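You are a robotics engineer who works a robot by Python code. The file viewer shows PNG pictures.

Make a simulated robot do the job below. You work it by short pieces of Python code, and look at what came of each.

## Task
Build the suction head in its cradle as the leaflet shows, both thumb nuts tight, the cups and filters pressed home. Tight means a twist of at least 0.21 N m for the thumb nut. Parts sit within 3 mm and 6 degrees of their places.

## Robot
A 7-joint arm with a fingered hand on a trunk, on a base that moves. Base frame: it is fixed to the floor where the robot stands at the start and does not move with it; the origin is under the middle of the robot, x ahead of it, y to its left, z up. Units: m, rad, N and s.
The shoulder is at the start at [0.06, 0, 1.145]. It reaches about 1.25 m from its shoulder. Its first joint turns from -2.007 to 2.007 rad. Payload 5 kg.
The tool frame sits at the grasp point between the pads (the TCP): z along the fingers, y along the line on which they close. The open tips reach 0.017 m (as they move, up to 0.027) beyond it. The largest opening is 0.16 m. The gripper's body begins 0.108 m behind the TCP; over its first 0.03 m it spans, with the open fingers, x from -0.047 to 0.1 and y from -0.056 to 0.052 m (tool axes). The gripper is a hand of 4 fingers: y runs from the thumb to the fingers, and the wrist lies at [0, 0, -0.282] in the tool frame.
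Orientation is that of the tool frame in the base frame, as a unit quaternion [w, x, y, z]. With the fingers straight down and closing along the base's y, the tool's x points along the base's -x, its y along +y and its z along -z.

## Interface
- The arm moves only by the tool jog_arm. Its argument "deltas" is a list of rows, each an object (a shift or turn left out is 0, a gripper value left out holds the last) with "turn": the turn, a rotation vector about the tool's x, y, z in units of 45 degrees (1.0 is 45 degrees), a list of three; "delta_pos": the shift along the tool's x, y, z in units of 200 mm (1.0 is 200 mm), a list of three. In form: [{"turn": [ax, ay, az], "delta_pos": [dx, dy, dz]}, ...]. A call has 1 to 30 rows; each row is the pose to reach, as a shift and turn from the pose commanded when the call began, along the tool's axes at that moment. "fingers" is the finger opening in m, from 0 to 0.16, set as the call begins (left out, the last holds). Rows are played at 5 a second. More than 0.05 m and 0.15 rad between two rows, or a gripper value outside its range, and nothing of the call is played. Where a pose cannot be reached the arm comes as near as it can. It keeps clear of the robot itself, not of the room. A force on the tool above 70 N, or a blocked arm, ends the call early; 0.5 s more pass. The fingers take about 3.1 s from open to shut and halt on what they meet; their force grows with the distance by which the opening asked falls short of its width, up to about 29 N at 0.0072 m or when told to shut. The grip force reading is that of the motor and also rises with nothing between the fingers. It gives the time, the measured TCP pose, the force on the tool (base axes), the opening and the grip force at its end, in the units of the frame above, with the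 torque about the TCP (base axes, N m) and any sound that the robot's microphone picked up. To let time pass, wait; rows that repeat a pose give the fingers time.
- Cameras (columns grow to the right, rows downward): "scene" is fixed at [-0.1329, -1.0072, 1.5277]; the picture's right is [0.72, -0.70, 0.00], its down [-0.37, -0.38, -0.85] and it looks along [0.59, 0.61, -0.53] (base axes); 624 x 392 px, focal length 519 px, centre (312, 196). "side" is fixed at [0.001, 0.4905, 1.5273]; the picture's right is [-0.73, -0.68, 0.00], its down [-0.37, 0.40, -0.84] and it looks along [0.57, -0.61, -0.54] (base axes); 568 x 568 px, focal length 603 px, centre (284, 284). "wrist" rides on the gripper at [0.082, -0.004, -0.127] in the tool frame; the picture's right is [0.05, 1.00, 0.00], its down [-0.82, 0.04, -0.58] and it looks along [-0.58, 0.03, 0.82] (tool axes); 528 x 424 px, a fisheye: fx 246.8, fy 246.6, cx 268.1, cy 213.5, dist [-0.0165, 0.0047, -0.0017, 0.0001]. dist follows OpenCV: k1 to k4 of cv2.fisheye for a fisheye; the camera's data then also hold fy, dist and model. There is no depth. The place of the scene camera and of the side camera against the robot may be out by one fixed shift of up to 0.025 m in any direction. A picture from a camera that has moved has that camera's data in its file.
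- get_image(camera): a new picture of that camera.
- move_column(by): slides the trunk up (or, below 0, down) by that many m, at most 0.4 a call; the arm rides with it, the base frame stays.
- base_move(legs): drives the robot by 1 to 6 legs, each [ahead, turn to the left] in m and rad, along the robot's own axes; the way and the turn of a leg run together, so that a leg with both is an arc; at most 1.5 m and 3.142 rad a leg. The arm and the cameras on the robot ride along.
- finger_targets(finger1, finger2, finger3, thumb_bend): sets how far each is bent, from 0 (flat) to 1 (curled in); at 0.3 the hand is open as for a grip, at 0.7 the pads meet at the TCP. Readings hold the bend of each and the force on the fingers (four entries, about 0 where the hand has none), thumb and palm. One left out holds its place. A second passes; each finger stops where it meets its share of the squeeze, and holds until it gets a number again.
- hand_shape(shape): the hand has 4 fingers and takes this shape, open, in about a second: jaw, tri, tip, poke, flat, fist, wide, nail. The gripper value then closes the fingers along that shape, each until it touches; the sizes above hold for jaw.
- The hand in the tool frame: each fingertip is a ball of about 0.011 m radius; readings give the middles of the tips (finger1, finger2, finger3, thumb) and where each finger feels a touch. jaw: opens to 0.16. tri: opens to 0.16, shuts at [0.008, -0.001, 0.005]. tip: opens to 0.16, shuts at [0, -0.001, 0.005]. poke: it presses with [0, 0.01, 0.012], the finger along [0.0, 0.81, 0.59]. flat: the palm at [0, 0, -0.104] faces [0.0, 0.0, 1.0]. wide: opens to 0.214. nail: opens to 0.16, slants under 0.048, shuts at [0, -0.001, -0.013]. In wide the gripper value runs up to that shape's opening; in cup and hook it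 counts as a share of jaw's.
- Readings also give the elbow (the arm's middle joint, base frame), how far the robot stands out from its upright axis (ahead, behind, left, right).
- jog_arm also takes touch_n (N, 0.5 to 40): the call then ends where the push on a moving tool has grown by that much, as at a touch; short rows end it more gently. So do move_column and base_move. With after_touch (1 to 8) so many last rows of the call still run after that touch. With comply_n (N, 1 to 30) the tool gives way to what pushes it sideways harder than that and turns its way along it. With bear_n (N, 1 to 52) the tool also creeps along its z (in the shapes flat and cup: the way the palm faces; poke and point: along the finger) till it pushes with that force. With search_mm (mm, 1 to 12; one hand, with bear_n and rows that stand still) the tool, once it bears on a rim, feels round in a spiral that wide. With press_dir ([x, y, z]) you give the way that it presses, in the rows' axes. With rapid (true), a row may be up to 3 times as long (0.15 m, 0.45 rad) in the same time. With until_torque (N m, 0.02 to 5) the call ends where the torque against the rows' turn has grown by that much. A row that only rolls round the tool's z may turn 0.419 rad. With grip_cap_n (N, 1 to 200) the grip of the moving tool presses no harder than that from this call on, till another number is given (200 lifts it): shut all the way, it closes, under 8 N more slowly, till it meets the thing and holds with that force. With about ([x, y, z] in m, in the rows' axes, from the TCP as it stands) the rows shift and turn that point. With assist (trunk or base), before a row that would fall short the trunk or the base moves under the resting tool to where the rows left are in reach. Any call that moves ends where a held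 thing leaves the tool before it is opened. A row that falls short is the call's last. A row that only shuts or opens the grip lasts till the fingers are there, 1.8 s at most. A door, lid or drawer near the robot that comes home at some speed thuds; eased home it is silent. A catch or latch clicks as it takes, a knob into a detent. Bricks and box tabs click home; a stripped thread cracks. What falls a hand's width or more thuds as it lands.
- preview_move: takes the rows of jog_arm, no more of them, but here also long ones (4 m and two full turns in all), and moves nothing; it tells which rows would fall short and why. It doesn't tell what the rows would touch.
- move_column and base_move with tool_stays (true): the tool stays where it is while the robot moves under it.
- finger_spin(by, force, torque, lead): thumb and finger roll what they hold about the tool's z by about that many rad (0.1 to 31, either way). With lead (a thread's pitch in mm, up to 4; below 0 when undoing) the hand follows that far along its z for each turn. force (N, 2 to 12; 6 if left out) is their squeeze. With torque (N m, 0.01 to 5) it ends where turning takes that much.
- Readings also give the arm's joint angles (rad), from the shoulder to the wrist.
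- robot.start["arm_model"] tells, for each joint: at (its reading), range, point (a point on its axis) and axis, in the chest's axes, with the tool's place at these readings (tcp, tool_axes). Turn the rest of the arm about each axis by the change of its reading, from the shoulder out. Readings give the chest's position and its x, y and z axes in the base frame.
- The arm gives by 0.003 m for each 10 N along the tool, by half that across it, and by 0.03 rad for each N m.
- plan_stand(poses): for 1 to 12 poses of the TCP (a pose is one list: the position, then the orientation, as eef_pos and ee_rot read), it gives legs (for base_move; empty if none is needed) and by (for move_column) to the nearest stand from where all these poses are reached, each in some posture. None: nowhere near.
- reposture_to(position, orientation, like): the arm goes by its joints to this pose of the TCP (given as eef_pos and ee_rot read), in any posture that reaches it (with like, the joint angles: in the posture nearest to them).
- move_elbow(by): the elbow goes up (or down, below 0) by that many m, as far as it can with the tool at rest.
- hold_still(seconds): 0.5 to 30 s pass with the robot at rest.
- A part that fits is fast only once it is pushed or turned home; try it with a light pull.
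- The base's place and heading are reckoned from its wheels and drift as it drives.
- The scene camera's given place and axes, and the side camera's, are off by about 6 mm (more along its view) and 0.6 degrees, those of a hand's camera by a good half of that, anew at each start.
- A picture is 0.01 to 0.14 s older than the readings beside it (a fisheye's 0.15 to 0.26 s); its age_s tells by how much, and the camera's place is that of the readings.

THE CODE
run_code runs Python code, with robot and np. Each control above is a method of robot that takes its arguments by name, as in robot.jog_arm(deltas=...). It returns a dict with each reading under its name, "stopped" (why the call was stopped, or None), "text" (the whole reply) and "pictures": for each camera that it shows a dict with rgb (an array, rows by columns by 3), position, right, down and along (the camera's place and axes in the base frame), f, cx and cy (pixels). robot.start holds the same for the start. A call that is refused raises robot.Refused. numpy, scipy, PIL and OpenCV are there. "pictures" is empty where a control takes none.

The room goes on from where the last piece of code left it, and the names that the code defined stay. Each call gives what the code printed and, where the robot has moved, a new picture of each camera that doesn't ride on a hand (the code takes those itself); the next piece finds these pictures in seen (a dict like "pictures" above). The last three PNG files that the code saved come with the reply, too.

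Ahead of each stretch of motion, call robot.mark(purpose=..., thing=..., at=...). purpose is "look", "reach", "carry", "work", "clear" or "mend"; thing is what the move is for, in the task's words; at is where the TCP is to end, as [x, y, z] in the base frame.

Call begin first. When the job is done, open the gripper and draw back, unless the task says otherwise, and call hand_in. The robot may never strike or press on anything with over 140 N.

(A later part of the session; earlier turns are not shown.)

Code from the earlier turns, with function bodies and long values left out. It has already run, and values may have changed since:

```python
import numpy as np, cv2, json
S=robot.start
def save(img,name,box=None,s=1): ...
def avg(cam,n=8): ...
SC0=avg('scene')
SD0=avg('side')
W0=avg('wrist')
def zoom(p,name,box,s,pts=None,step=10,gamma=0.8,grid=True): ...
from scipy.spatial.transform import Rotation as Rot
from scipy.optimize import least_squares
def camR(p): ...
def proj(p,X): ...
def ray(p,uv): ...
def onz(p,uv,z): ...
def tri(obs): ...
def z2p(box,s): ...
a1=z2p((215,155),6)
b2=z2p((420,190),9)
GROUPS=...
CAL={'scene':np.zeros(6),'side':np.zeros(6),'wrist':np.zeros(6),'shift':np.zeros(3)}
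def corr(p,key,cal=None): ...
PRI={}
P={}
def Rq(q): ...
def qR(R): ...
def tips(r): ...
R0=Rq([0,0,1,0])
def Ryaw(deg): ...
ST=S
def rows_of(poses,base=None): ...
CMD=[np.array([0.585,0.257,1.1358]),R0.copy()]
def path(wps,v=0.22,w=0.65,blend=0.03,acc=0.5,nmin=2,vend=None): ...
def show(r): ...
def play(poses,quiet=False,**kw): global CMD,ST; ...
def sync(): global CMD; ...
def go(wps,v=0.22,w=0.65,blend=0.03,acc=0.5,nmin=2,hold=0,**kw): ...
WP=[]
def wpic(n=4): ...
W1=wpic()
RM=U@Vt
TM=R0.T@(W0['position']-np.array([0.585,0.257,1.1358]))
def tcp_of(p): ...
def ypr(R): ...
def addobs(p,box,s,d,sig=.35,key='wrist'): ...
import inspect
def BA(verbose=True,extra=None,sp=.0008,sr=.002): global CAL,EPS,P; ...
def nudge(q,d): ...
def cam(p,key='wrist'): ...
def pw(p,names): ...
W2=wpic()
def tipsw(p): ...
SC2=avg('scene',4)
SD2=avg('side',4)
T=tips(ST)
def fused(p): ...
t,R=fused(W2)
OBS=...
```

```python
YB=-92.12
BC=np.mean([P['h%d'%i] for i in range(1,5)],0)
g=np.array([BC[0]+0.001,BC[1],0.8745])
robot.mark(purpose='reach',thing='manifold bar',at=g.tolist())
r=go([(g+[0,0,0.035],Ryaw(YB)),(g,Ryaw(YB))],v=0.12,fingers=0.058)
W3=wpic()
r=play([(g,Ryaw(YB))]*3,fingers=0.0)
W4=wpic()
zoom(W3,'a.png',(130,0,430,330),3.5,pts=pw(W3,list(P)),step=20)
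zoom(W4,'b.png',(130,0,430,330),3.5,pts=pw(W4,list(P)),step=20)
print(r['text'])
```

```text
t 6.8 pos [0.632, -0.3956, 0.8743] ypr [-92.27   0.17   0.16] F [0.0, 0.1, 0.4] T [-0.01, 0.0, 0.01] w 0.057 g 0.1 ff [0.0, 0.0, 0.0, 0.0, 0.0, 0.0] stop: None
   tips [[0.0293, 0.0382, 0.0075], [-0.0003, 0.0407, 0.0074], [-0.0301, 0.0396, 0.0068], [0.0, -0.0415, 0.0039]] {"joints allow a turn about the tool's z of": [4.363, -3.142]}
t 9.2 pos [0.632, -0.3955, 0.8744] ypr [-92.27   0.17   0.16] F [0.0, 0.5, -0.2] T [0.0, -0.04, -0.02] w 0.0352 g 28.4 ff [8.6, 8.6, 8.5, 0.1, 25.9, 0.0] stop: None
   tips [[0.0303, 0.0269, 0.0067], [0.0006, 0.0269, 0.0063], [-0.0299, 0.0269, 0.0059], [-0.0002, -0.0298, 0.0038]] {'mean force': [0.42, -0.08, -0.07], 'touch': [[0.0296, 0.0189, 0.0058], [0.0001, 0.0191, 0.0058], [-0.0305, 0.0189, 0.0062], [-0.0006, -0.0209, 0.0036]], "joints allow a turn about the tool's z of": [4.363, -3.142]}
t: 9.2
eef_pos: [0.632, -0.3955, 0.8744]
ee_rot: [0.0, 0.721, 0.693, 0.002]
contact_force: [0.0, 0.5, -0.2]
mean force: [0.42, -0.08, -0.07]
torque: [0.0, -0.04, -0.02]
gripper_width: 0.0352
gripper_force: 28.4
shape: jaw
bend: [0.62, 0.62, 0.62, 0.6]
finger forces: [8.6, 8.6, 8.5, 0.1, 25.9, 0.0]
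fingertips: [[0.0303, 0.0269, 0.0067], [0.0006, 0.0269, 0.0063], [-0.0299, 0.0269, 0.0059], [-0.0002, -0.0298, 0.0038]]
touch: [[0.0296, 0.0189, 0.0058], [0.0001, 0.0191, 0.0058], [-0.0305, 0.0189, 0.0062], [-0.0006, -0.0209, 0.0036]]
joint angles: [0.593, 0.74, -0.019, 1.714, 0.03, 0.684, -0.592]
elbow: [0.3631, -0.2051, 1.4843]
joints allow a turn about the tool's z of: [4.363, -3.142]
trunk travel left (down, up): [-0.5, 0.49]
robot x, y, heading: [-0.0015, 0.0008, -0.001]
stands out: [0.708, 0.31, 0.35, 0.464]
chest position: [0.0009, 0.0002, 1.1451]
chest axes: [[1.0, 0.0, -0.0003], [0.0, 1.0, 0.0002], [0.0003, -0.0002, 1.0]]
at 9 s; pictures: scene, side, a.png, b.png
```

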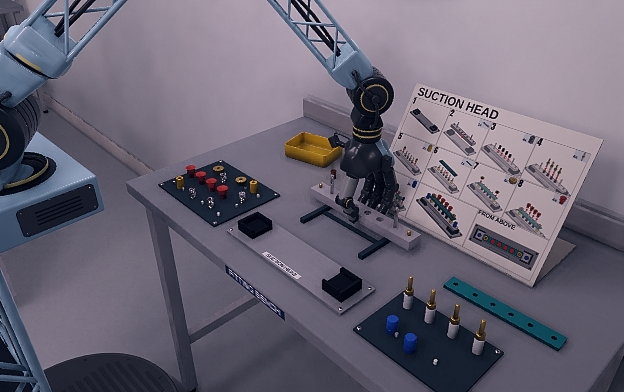

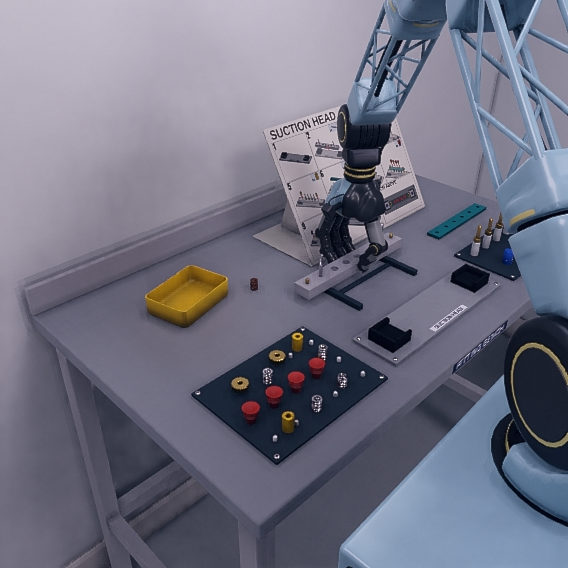

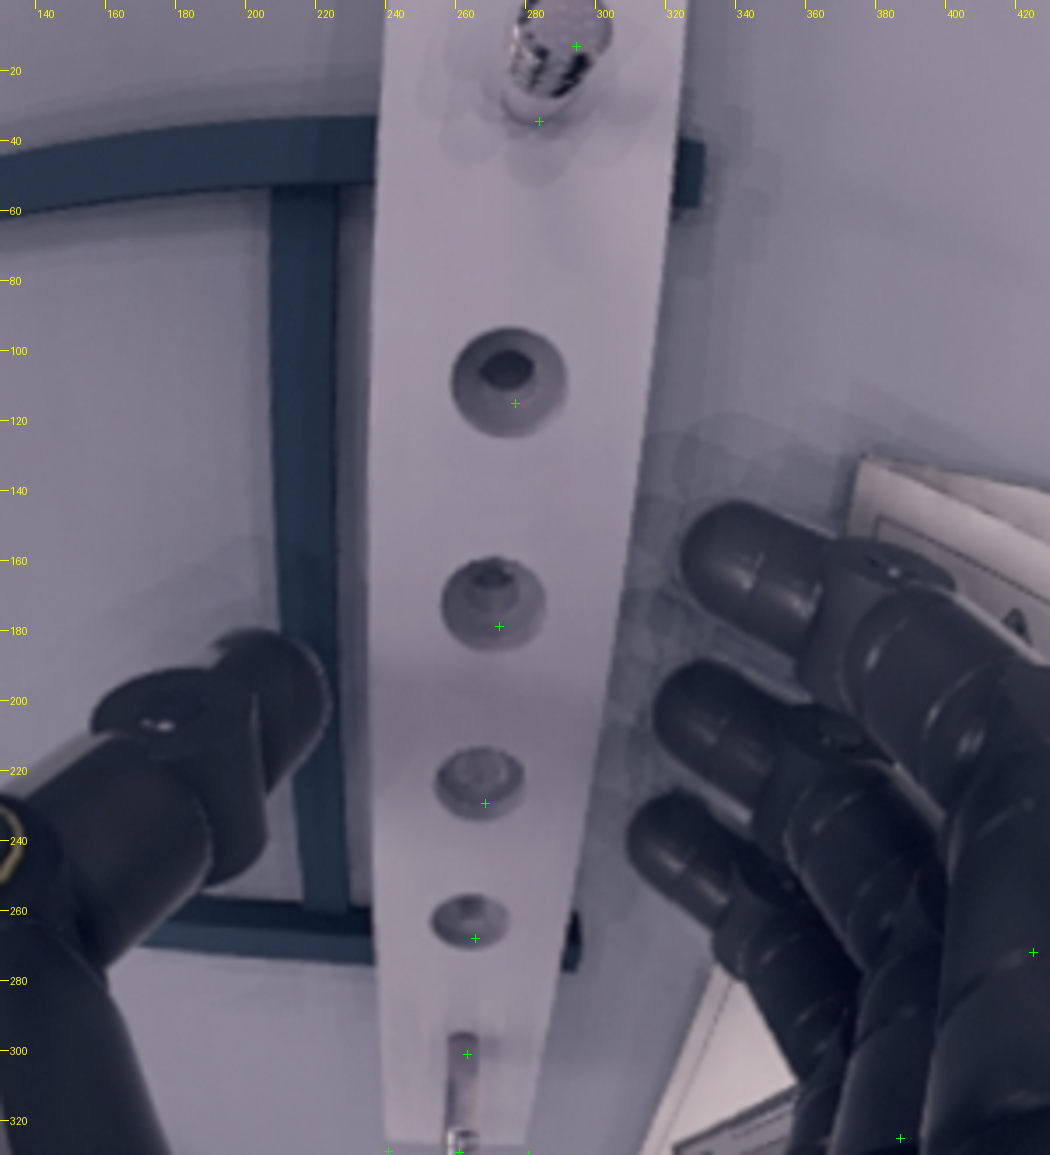

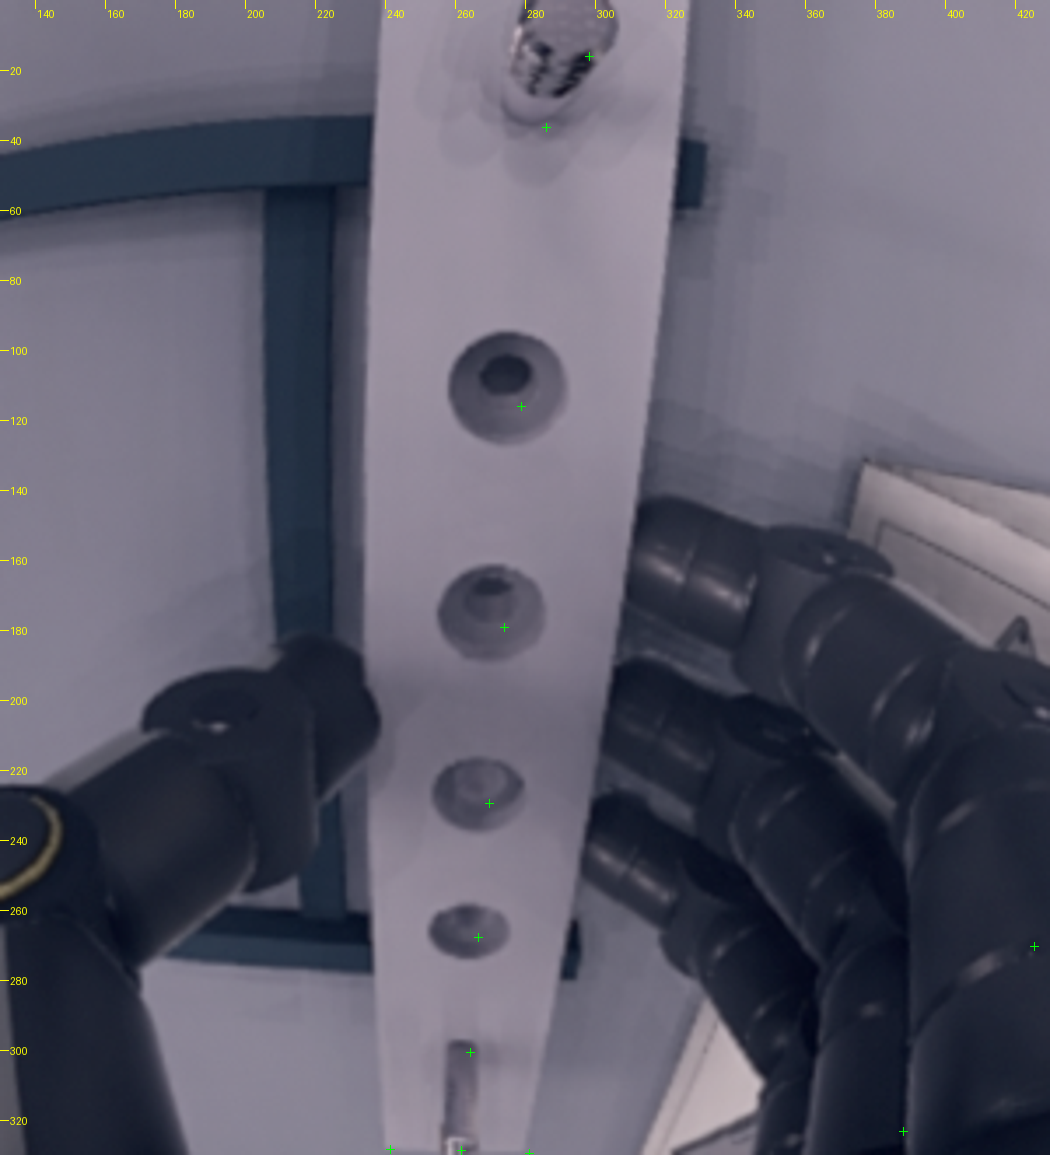

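```python
def repose(p,wc=1.0):
    """replace the picture's noisy pose by the mean of the three pose estimates"""
    if 'raw' not in p: p['raw']={k:p[k] for k in('position','right','down','along')}
    t,R=tcp_of(p['raw']); e=np.array(p['st']['eef_pos']); Re=Rq(p['st']['ee_rot']); c=p['cmd'][0]+BIAS
    tt=(t+e+wc*c)/(2+wc); RR=Rot.from_matrix([R,Re]).mean().as_matrix()
    p['tcp']=(tt,RR); p['position']=tt+RR@TM; p['right'],p['down'],p['along']=(RR@RM).T
BIAS=np.array([-0.0005,-0.0005,-0.0004])
W0['st']=S; W0['cmd']=[np.array([0.585,0.257,1.1358]),R0]
for p in [W0]+WP:
    print(np.array(p['st']['eef_pos'])-p['cmd'][0],tcp_of(p)[0]-p['cmd'][0],ypr(tcp_of(p)[1])-ypr(p['cmd'][1]),p['age_s']); repose(p)
addobs(W4,(130,0),3.5,dict(h1=(507.5,387),h2=(491.5,613),h3=(478.5,794),h4=(469,930)))
W1['loose']=3;W2['loose']=3
src=inspect.getsource(BA) if False else None
def BA(verbose=True,extra=None,sp=.0005,sr=.0012,nfev=20):
    global CAL,P
    names=sorted({o[2] for o in OBS}); idx={n:i for i,n in enumerate(names)}
    X0=[]
    for n in names:
        ob=[(corr(o[1],o[0]),o[3]) for o in OBS if o[2]==n]
        X0.append(P[n] if n in P else (tri(ob)[0] if len(ob)>1 else onz(*ob[0],0.87)))
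    pics={}
    for o in OBS: pics.setdefault(id(o[1]),[o[0],o[1],[],[],[]]); e=pics[id(o[1])]; e[2].append(idx[o[2]]); e[3].append(o[3]); e[4].append(o[4])
    wk=[k for k,e in pics.items() if e[0]=='wrist']; LO=np.array([pics[k][1].get('loose',1) for k in wk])[:,None]
    def unp(x): return {'scene':x[:6],'side':x[6:12],'wrist':x[12:18],'shift':x[18:21]},x[21:21+3*len(names)].reshape(-1,3),x[21+3*len(names):].reshape(-1,6)
    def res(x):
        cal,X,E=unp(x); r=[]
        for k,e in pics.items():
            q=corr(e[1],e[0],cal)
            if k in wk: q=nudge(q,E[wk.index(k)])
            r.append(((proj(q,X[e[2]])-np.array(e[3]))/np.array(e[4])[:,None]).ravel())
        sg=np.array([.004,.004,.007,.007,.007,.007])
        r+=[cal['scene']/sg,cal['side']/sg,cal['wrist']/(sg*.65),cal['shift']/.012,(E/LO/np.array([sp]*3+[sr]*3)).ravel()]
        for g in GROUPS:
            z=np.array([X[idx[n],2] for n in g if n in idx]); 
            if len(z)>1: r.append((z-z.mean())/.0003)
        for n,(v,s) in PRI.items():
            if n in idx: r.append((X[idx[n]]-v)/s)
        if extra: r.append(extra(cal,X,idx))
        return np.concatenate(r)
    x0=np.r_[CAL['scene'],CAL['side'],CAL['wrist'],CAL['shift'],np.ravel(X0),np.ravel([pics[k][1].get('eps',np.zeros(6)) for k in wk])]
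    s=least_squares(res,x0,loss='soft_l1',x_scale=0.001,max_nfev=nfev)
    CAL,X,E=unp(s.x); P.update({n:X[i] for n,i in idx.items()})
    for k,d in zip(wk,E): pics[k][1]['eps']=d
    if verbose:
        print(CAL,'rms',np.sqrt(np.mean(s.fun**2))); print(np.round(E*1000,1))
        for o in OBS:
            e=proj(cam(o[1],o[0]),P[o[2]])[0]-o[3]
            if np.abs(e).max()>1.3: print('  res',o[0],o[2],e)
    return s
s=BA()
def wpic(n=4,wc=1.0):
    robot.get_image(camera='wrist'); p=avg('wrist',n); p['st']=ST; p['cmd']=[CMD[0].copy(),CMD[1].copy()]; repose(p,wc); WP.append(p); return p
BC=np.mean([P['h%d'%i] for i in range(1,5)],0)
CC=(0.5*(P['cs_LB']+P['cs_RF'])+np.mean([P[k] for k in('kL_LF','kL_LB','kR_RF','kR_RB')],0))/2
print(BC,CC,0.5*(P['cs_LB']+P['cs_RF']),np.mean([P[k] for k in('kL_LF','kL_LB','kR_RF','kR_RB')],0))
ang=lambda a,b:np.degrees(np.arctan2(*(P[b]-P[a])[[1,0]]))
print(ang('nipL','nipR'),ang('h1','h4'),ang('cs_LF','cs_RF'),ang('ls_LB','ls_RB'))
G0=CMD[0].copy(); tgt=G0+np.r_[(CC-BC)[:2],0.024]
robot.mark(purpose='carry',thing='manifold bar into the cradle',at=(tgt-[0,0,0.02]).tolist())
r=go([(G0+[0,0,0.045],Ryaw(YB)),(tgt+[0,0,0.022],Ryaw(YB)),(tgt,Ryaw(YB))],v=0.16,acc=0.3,hold=2)
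W5=wpic(wc=0.3); SC=avg('scene',4); SD=avg('side',4)
zoom(W5,'a.png',(170,0,370,350),3.5,pts=pw(W5,['kL_LF','kL_LB','kR_RF','kR_RB']),step=20,gamma=.55)
zoom(SC,'b.png',(225,170,385,320),8,gamma=.6)
zoom(SD,'c.png',(345,215,505,370),8,gamma=.6)
```

```text
[-0.0015 -0.0009 -0.0012] [ 0. -0.  0.] [-0.  0. -0.] 0.234
[-0.0008  0.0001 -0.0005] [-0.0008 -0.0019 -0.0012] [0.2741 0.1903 0.1459] 0.236
[-0.0001 -0.001  -0.0003] [-0.0011 -0.      0.0003] [0.0834 0.2017 0.1458] 0.248
[ 0.0001 -0.0009 -0.0002] [-0.0001 -0.0018 -0.0011] [-0.1662  0.0562  0.2001] 0.232
[ 0.0001 -0.0008 -0.0001] [-0.0009 -0.0011 -0.0001] [-0.0454  0.1434  0.3568] 0.233
{'scene': array([ 0.0016,  0.0003, -0.004 ,  0.0079,  0.0062,  0.0118]), 'side': array([-0.0008,  0.0024, -0.0031,  0.0002, -0.0006, -0.0077]), 'wrist': array([-0.0029,  0.0009,  0.0031,  0.0053,  0.0067, -0.0033]), 'shift': array([-0.0043,  0.0006, -0.0101])} rms 0.4131737533673293
[[-0.  -0.   0.  -0.1  0.1  0.1]
 [-0.6 -0.6 -0.7  0.8 -0.3 -0.4]
 [-2.4  4.2  1.4  3.1  0.   1.9]
 [ 0.2 -0.3 -0.1 -0.1 -0.1  0.1]]
  res wrist f2_0 [0.4976 3.6701]
  res wrist f2_1 [-0.3581  1.4292]
  res wrist f2_2 [0.2521 1.3158]
[ 0.6307 -0.3935  0.8767] [ 0.4298 -0.3859  0.8623] [ 0.4293 -0.3861  0.8511] [ 0.4302 -0.3857  0.8734]
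-92.19950378676529 -92.20606257833091 -92.17733776651758 -92.25525978403519
t 12.0 pos [0.4315, -0.3891, 0.8989] ypr [-91.94  -0.17  -0.32] F [0.7, -0.2, -6.2] T [-0.04, -0.01, -0.01] w 0.0347 g 28.9 ff [8.5, 8.7, 8.6, 0.0, 25.6, 0.1] stop: None
   tips [[0.0303, 0.0271, 0.0072], [0.0, 0.0271, 0.007], [-0.0299, 0.0269, 0.0059], [-0.0002, -0.0298, 0.0038]] {'mean force': [0.28, 0.08, -6.96], 'touch': [[0.0303, 0.0191, 0.0064], [-0.0003, 0.0193, 0.0067], [-0.0295, 0.0188, 0.0057], [-0.0008, -0.021, 0.0043]], "joints allow a turn about the tool's z of": [4.712, -3.316]}
at 12 s; pictures: scene, side, a.png, b.png, c.png
```

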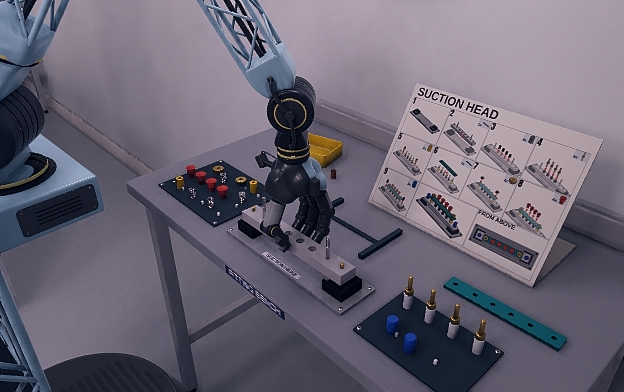

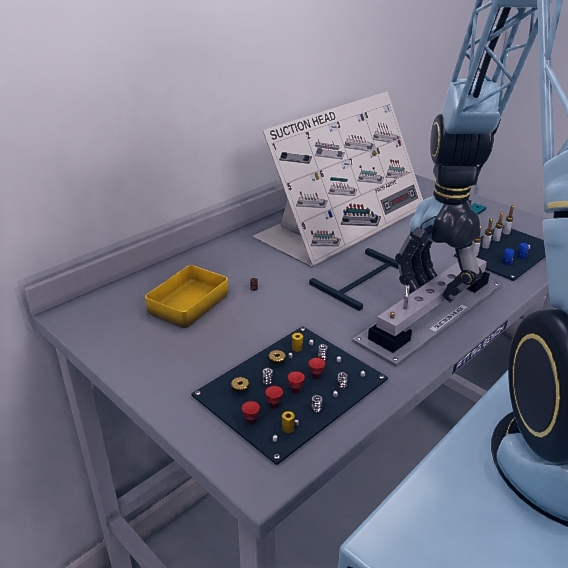

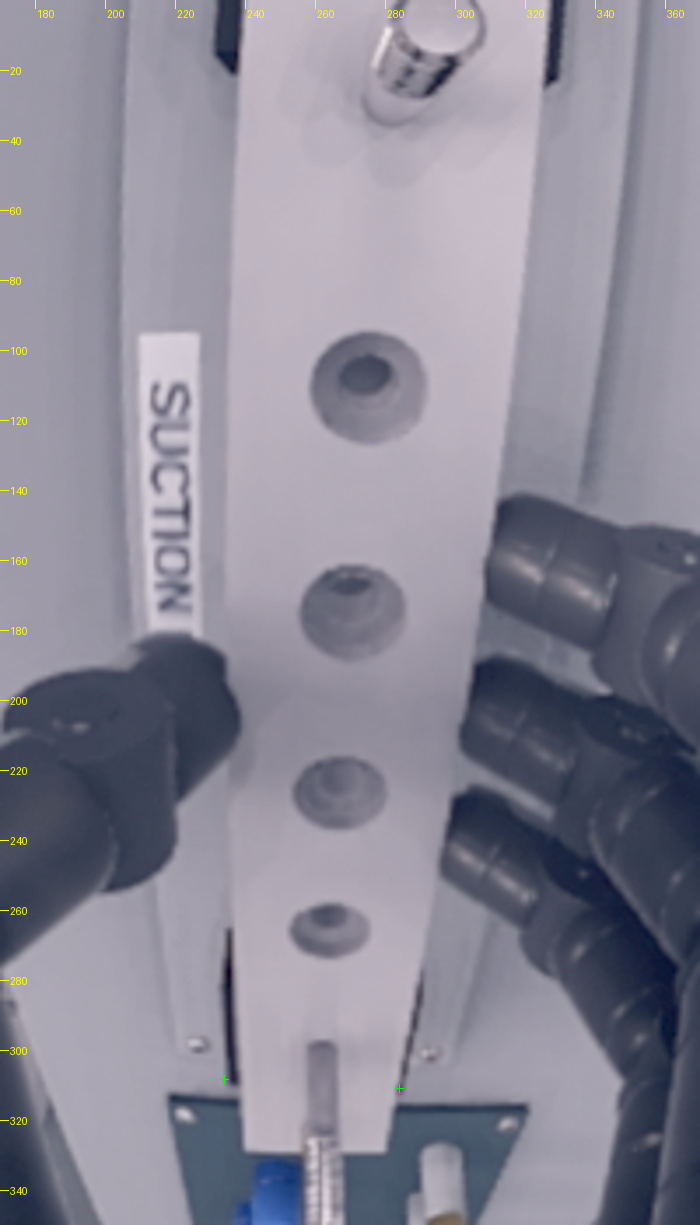

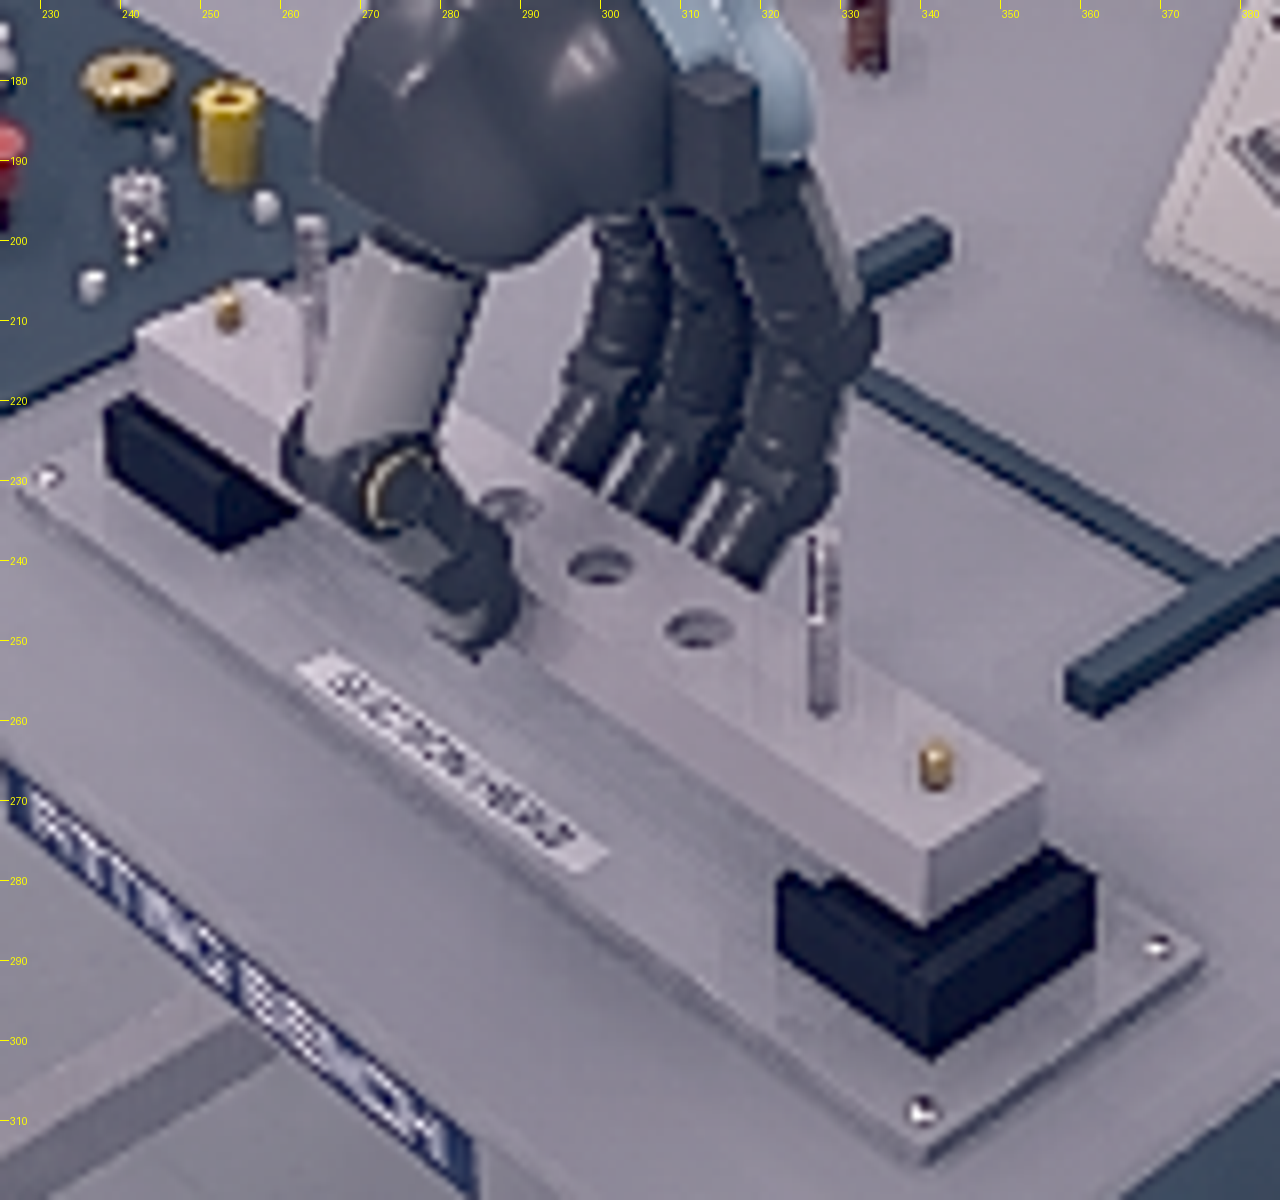

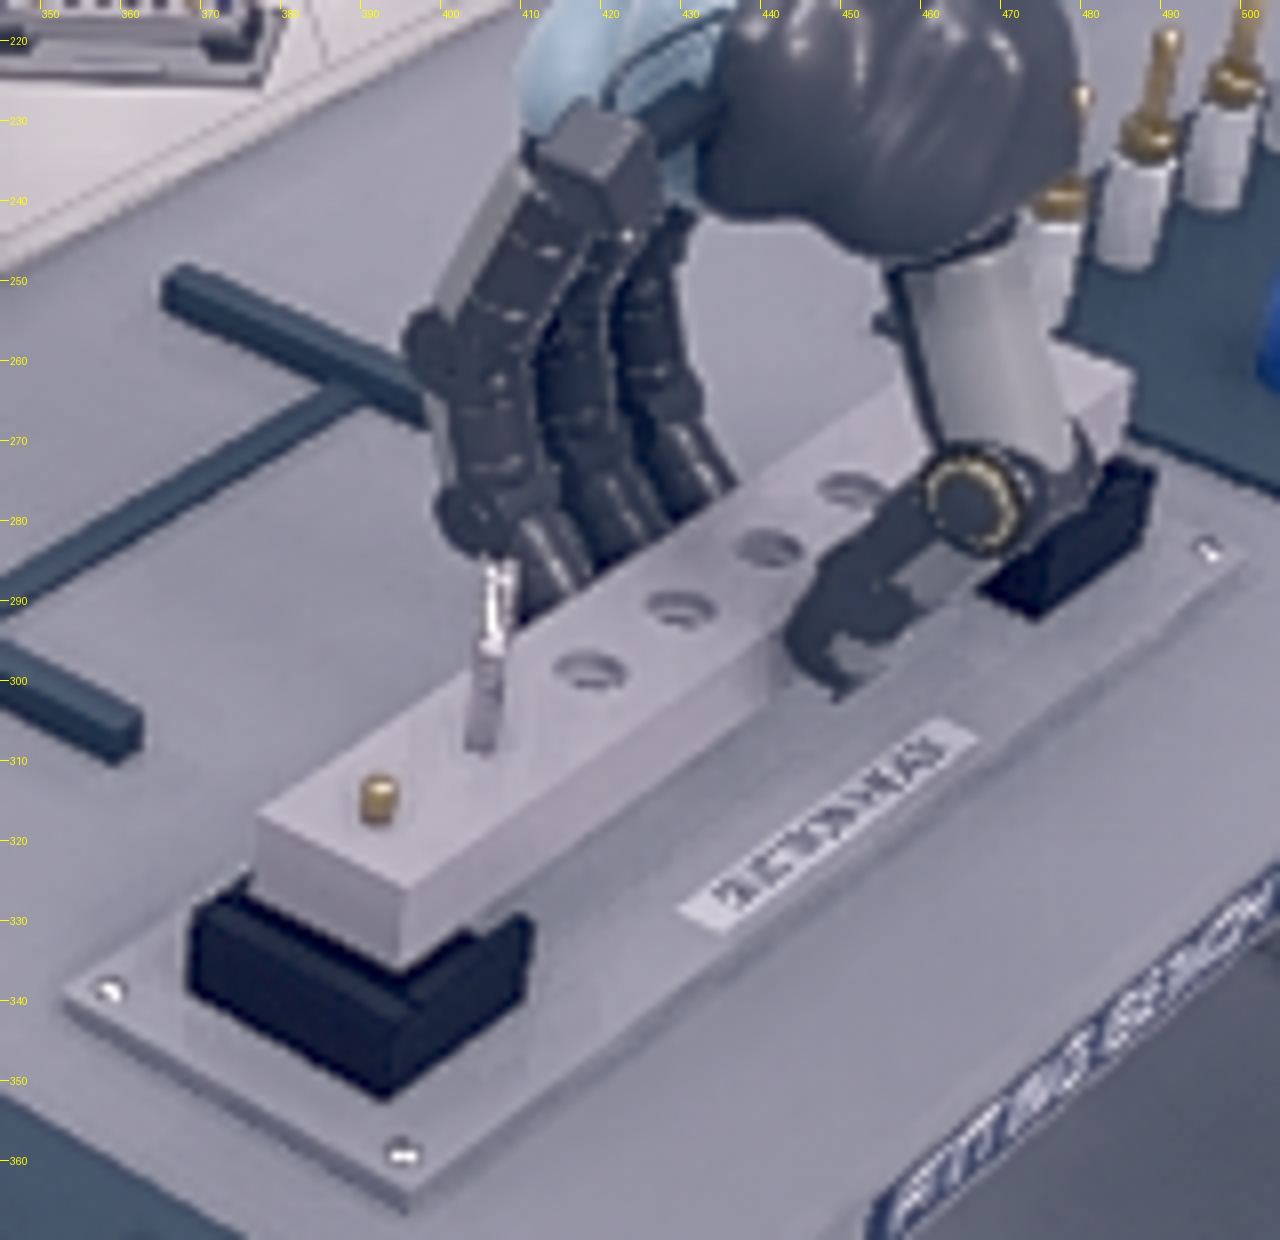

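```python
addobs(SC0,(225,170),8,dict(b5h2=(510,506),b5h3=(601,566),b5h4=(698,628),b5nR=(935,752,.6),b5nL=(228,300,.6),b5RF=(931,851,.6),b5LF=(136,336,.8)),key='scene')
addobs(SD0,(345,215),8,dict(b5h1=(589,670),b5h2=(680,608),b5h3=(769,548),b5h4=(852,490,.6),b5nL=(379,787,.6),b5LF=(408,889,.6),b5RF=(1135,374,.8)),key='side')
addobs(W5,(170,0),3.5,dict(b5h1=(369,387),b5h2=(352,612),b5h3=(340,792),b5h4=(329,930),b5RF=(244,1151,.7),cs_RF=(197,1045),cs_RB=(430,1054),rs_LF=(185,1114),rs_LB=(508,1124)))
OBS+=[('scene',SC0,'cs_RB',a1(927,799),.4),('side',SD0,'rs_LB',b2(350,578),.4)]
GROUPS[0].append('rs_LB'); GROUPS[1].append('cs_RB')
s=BA()
for k in sorted(P):
    if k.startswith(('b5','cs_','kL','kR')): print(k,P[k])
B5=np.mean([P['b5h%d'%i] for i in range(1,5)],0); CC=np.mean([P[k] for k in('cs_LF','cs_LB','cs_RF','cs_RB')],0)
print(B5,CC,ang('b5LF','b5RF'),ang('b5h1','b5h4'),ang('cs_LF','cs_RF'),ang('cs_LB','cs_RB'))
```

```text
{'scene': array([ 0.0017, -0.0001, -0.0035,  0.0074,  0.0057,  0.0121]), 'side': array([-0.0005,  0.0028, -0.0025,  0.0001, -0.0006, -0.0081]), 'wrist': array([-0.003 ,  0.0011,  0.0033,  0.0064,  0.0064, -0.0036]), 'shift': array([-0.0038,  0.0004, -0.0099])} rms 0.4027944192490199
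[[-0.   0.   0.   0.   0.   0.1]
 [-0.6 -0.5 -0.6  0.3 -0.6 -0.4]
 [-2.2  4.4  1.4  2.1  0.1  2.1]
 [ 0.3 -0.2  0.  -0.2 -0.2  0.2]
 [-0.1 -0.  -0.1  0.2  0.2 -0.1]]
  res wrist f2_0 [0.5277 3.663 ]
  res wrist f2_1 [-0.3369  1.4395]
  res wrist f2_2 [0.27   1.3354]
b5LF [ 0.4153 -0.2365  0.8995]
b5RF [ 0.4044 -0.5358  0.903 ]
b5h1 [ 0.4318 -0.3323  0.9009]
b5h2 [ 0.4304 -0.3682  0.901 ]
b5h3 [ 0.4292 -0.4037  0.9014]
b5h4 [ 0.4277 -0.4393  0.9021]
b5nL [ 0.4348 -0.2521  0.9085]
b5nR [ 0.4438 -0.5023  0.8901]
cs_LB [ 0.4758 -0.2173  0.8515]
cs_LF [ 0.3958 -0.2149  0.8515]
cs_RB [ 0.4631 -0.5572  0.8516]
cs_RF [ 0.383  -0.5549  0.8516]
kL_LB [ 0.4636 -0.2279  0.8736]
kL_LF [ 0.4101 -0.2257  0.8736]
kR_RB [ 0.4516 -0.5463  0.8736]
kR_RF [ 0.3961 -0.5428  0.8737]
[ 0.4298 -0.3859  0.9013] [ 0.4294 -0.3861  0.8515] -92.0810880243611 -92.21114720695023 -92.16431275509171 -92.12616231546424
at 12 s; pictures: none, as the robot has not moved
```

```python
OBS=[o for o in OBS if o[2]!='b5nR']; P.pop('b5nR')
p0=CMD[0]+[-0.0003,0,0]; Rb=CMD[1]
robot.mark(purpose='carry',thing='manifold bar into the cradle',at=(p0-[0,0,0.02]).tolist())
ps=[(p0-[0,0,d],Rb) for d in [0.004,0.008,0.012,0.015,0.0175,0.0195,0.021,0.0225,0.024,0.0255]]
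r=play(ps,touch_n=5)
print(r['text'])
SC=avg('scene',3); SD=avg('side',3)
zoom(SC,'b.png',(225,170,385,320),6,gamma=.6)
zoom(SD,'c.png',(345,215,505,370),6,gamma=.6)
```

```text
t 13.6 pos [0.4318, -0.3886, 0.8859] ypr [-92.11  -0.    -0.16] F [2.2, -0.4, -7.0] T [0.0, -0.01, -0.06] w 0.0344 g 28.8 ff [9.6, 9.2, 9.0, 0.0, 25.5, 0.0] stop: stopped in row 6: the force on the tool changed by as much as was asked; the commanded pose now lies on the row's line, as far along as the tool got
   tips [[0.0296, 0.0264, 0.0056], [0.0, 0.0271, 0.007], [-0.0296, 0.0273, 0.007], [-0.0007, -0.0304, 0.0035]] {'touch': [[0.0305, 0.018, 0.006], [0.0005, 0.0199, 0.0066], [-0.0294, 0.0181, 0.0069], [-0.0004, -0.0215, 0.0037]], "joints allow a turn about the tool's z of": [4.712, -3.316], 'stopped in row 6': "the force on the tool changed by as much as was asked; the commanded pose now lies on the row's line, as far along as the tool got"}
t: 13.6
eef_pos: [0.4318, -0.3886, 0.8859]
ee_rot: [-0.001, 0.72, 0.694, -0.001]
contact_force: [2.2, -0.4, -7.0]
torque: [0.0, -0.01, -0.06]
gripper_width: 0.0344
gripper_force: 28.8
shape: jaw
bend: [0.62, 0.62, 0.62, 0.61]
finger forces: [9.6, 9.2, 9.0, 0.0, 25.5, 0.0]
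fingertips: [[0.0296, 0.0264, 0.0056], [0.0, 0.0271, 0.007], [-0.0296, 0.0273, 0.007], [-0.0007, -0.0304, 0.0035]]
touch: [[0.0305, 0.018, 0.006], [0.0005, 0.0199, 0.0066], [-0.0294, 0.0181, 0.0069], [-0.0004, -0.0215, 0.0037]]
joint angles: [0.785, 0.518, -0.026, 2.142, 0.024, 0.48, -0.792]
elbow: [0.263, -0.2019, 1.5586]
joints allow a turn about the tool's z of: [4.712, -3.316]
trunk travel left (down, up): [-0.5, 0.49]
robot x, y, heading: [-0.0015, 0.0008, -0.001]
stands out: [0.507, 0.31, 0.35, 0.457]
chest position: [0.0007, 0.0007, 1.1444]
chest axes: [[1.0, 0.0, -0.0005], [0.0, 1.0, 0.0005], [0.0005, -0.0005, 1.0]]
stopped in row 6: the force on the tool changed by as much as was asked; the commanded pose now lies on the row's line, as far along as the tool got
at 14 s; pictures: scene, side, b.png, c.png
```

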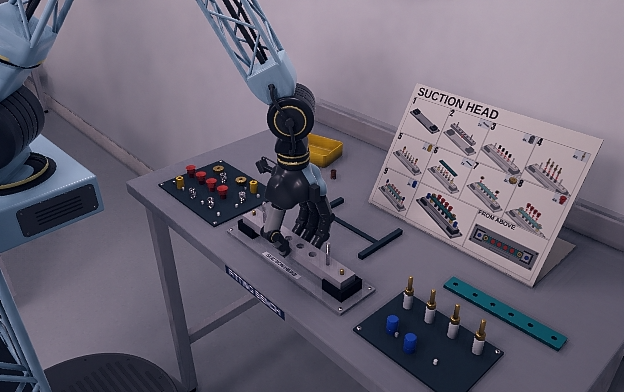

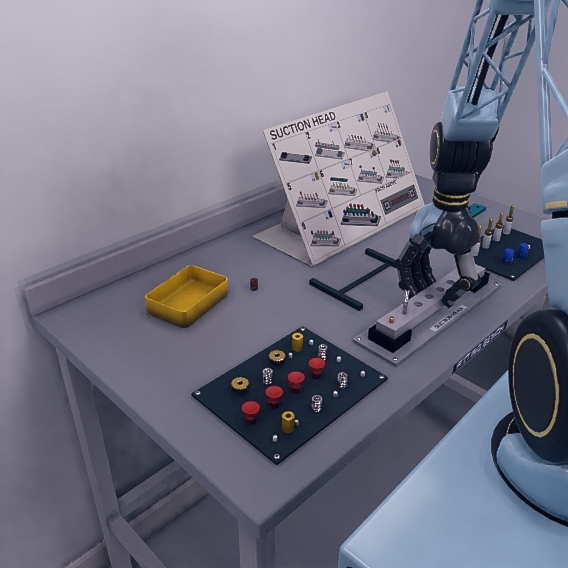

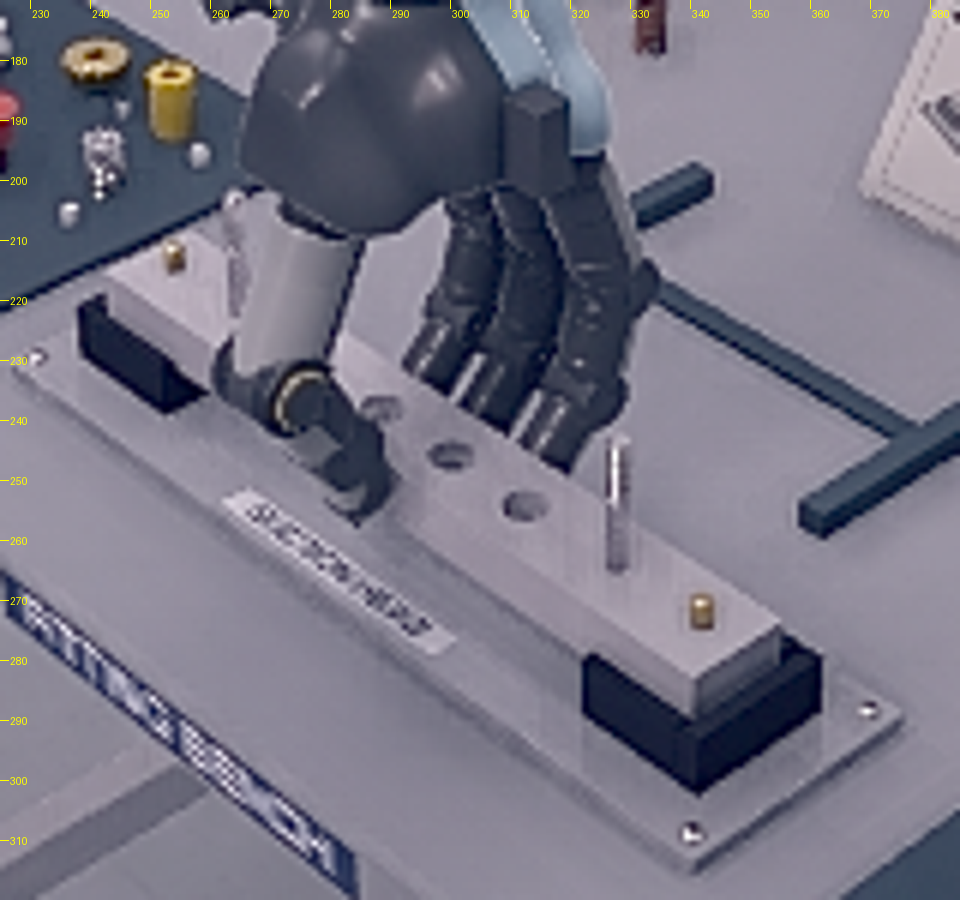

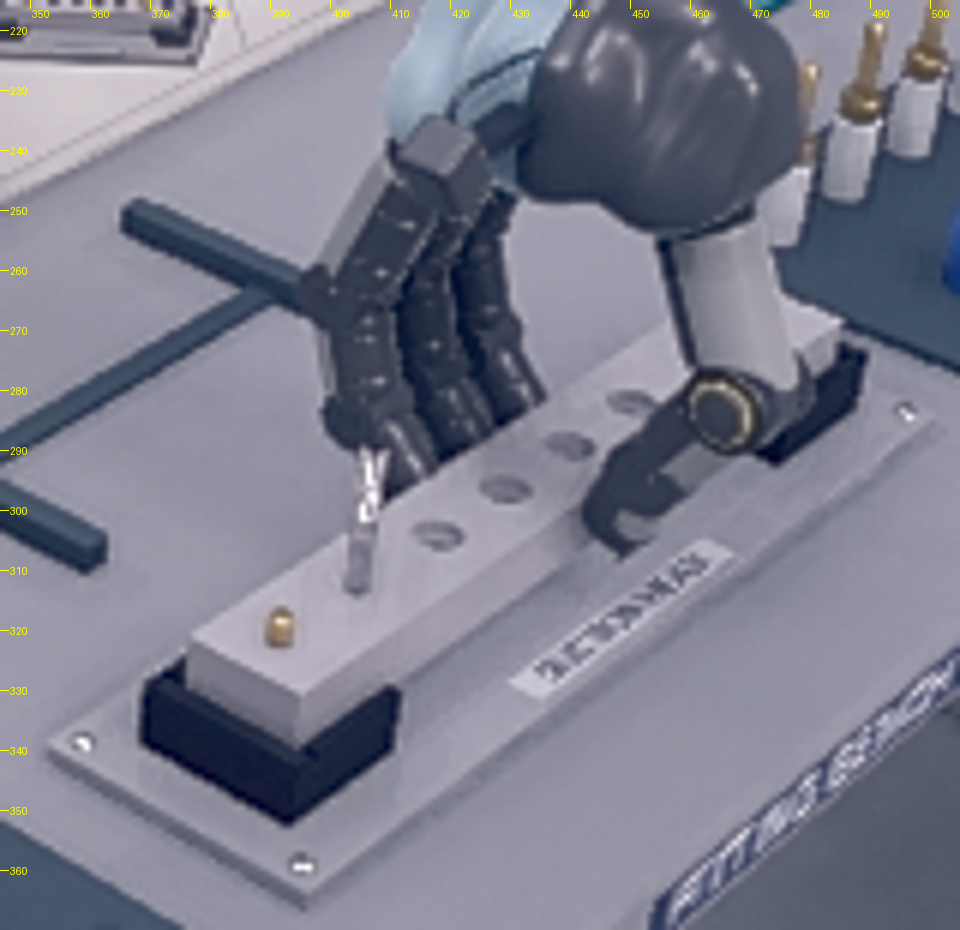

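```python
CMD[1]=Ryaw(YB); CMD[0]=np.array([p0[0],p0[1],ST['eef_pos'][2]])
p1=CMD[0]+[0.0007,0,0]
ps=[(p1-[0,0,d],CMD[1]) for d in [0.001,0.003,0.005,0.0065,0.008,0.0095,0.011,0.0125]]
r=play(ps,touch_n=9)
SC=avg('scene',3); SD=avg('side',3)
zoom(SC,'b.png',(225,170,385,320),6,gamma=.6)
zoom(SD,'c.png',(345,215,505,370),6,gamma=.6)
```

```text
t 15.2 pos [0.4305, -0.389, 0.8813] ypr [-92.11  -0.16   0.  ] F [-0.7, 0.3, -3.5] T [-0.03, -0.11, 0.01] w 0.0343 g 28.9 ff [8.9, 9.0, 9.3, 0.0, 27.0, 0.1] stop: stopped in row 6: the force on the tool changed by as much as was asked; the commanded pose now lies on the row's line, as far along as the tool got
   tips [[0.0296, 0.0264, 0.0056], [-0.0005, 0.027, 0.0057], [-0.0305, 0.0276, 0.0059], [0.0001, -0.0308, 0.0035]] {'touch': [[0.0297, 0.0197, 0.0061], [0.0004, 0.0196, 0.0061], [-0.03, 0.0192, 0.0052], [0.0, -0.0209, 0.0041]], "joints allow a turn about the tool's z of": [4.712, -3.316], 'stopped in row 6': "the force on the tool changed by as much as was asked; the commanded pose now lies on the row's line, as far along as the tool got"}
at 15 s; pictures: scene, side, b.png, c.png
```

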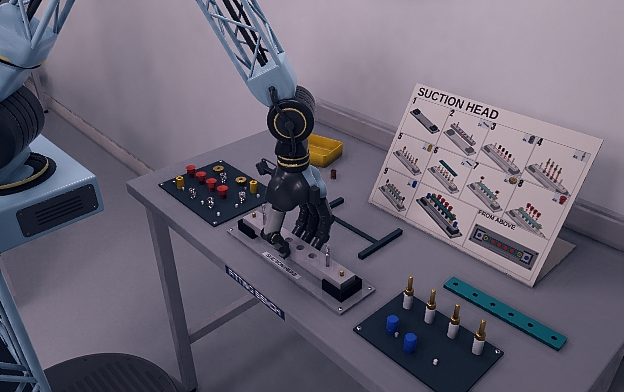

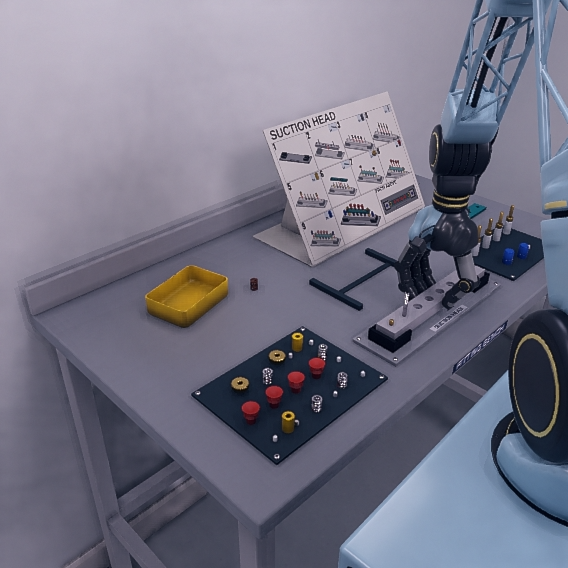

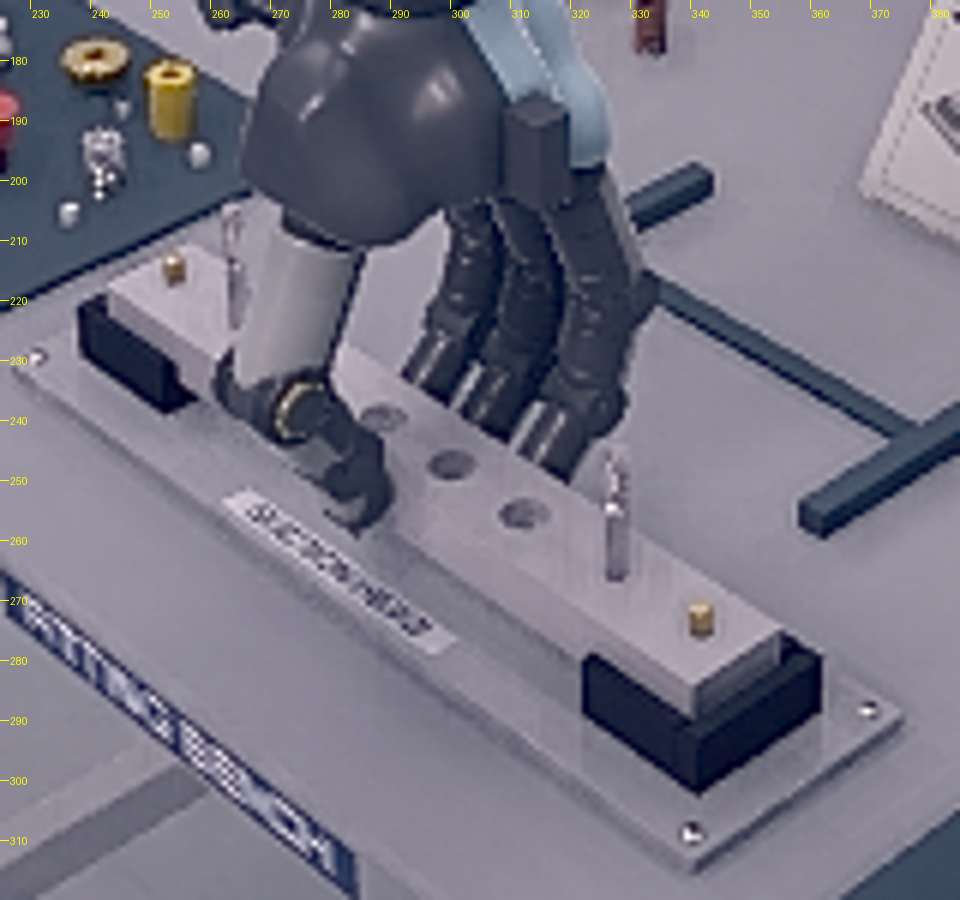

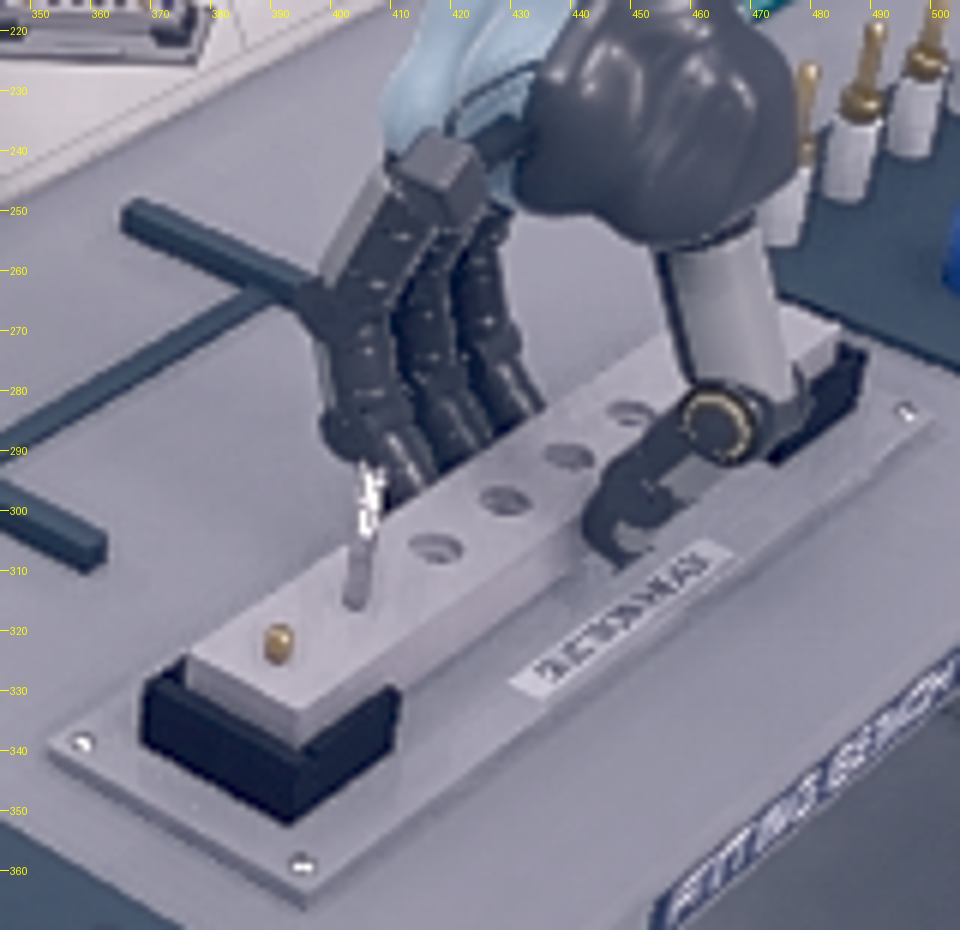

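```python
CMD[1]=Ryaw(YB); CMD[0]=np.array([p1[0],p1[1],ST['eef_pos'][2]])
p=CMD[0].copy()
robot.mark(purpose='clear',thing='manifold bar',at=[p[0],p[1]+0.04,0.975])
r=play([(p,CMD[1])]*2,fingers=0.056)
r=go([(p+[0,0,0.07],Ryaw(YB)),((p[0]+0.002,p[1]+0.04,0.985),Ryaw(YB))],v=0.2,hold=2)
W6=wpic()
robot.mark(purpose='reach',thing='spring',at=[0.49,-0.137,0.872])
r=robot.hand_shape(shape='tip'); ST=r; show(r)
SC=avg('scene',4); SD=avg('side',4)
zoom(W6,'a.png',(190,0,360,300),4.5,step=20,gamma=.7)
zoom(SC,'b.png',(225,170,385,320),8,gamma=.6)
zoom(SD,'c.png',(345,215,505,370),8,gamma=.6)
```

```text
t 16.8 pos [0.4308, -0.388, 0.8822] ypr [-92.11  -0.17  -0.16] F [0.3, -0.3, 0.2] T [-0.04, -0.02, 0.0] w 0.0567 g 0.1 ff [0.0, 0.0, 0.1, 0.0, 0.1, 0.0] stop: None
   tips [[0.0295, 0.0384, 0.0062], [0.0002, 0.0386, 0.0068], [-0.0299, 0.0388, 0.0063], [-0.0003, -0.041, 0.0045]] {'mean force': [0.57, -0.29, -0.33], "joints allow a turn about the tool's z of": [4.712, -3.316]}
t 19.0 pos [0.4339, -0.3478, 0.9851] ypr [-92.11  -0.09  -0.24] F [-0.6, -0.1, -0.4] T [0.0, -0.02, 0.02] w 0.0567 g 0.0 ff [0.0, 0.0, 0.0, 0.0, 0.0, 0.0] stop: None
   tips [[0.0295, 0.0384, 0.0062], [0.0002, 0.0386, 0.0068], [-0.0299, 0.0388, 0.0063], [-0.0003, -0.041, 0.0045]] {'mean force': [-0.02, -0.02, 0.21], "joints allow a turn about the tool's z of": [4.712, -3.316]}
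t 19.9 pos [0.4338, -0.3477, 0.9853] ypr [-92.11  -0.09  -0.24] F [-0.3, -0.6, 0.4] T [-0.01, -0.01, -0.02] w 0.1599 g 0.2 ff [0.0, 0.1, 0.0, 0.0, 0.0, 0.0] stop: None
   tips [[0.0297, 0.1208, -0.0109], [-0.0003, 0.0892, 0.0072], [-0.0307, 0.1196, -0.0105], [0.0, -0.089, 0.0059]] {}
at 20 s; pictures: scene, side, a.png, b.png, c.png
```

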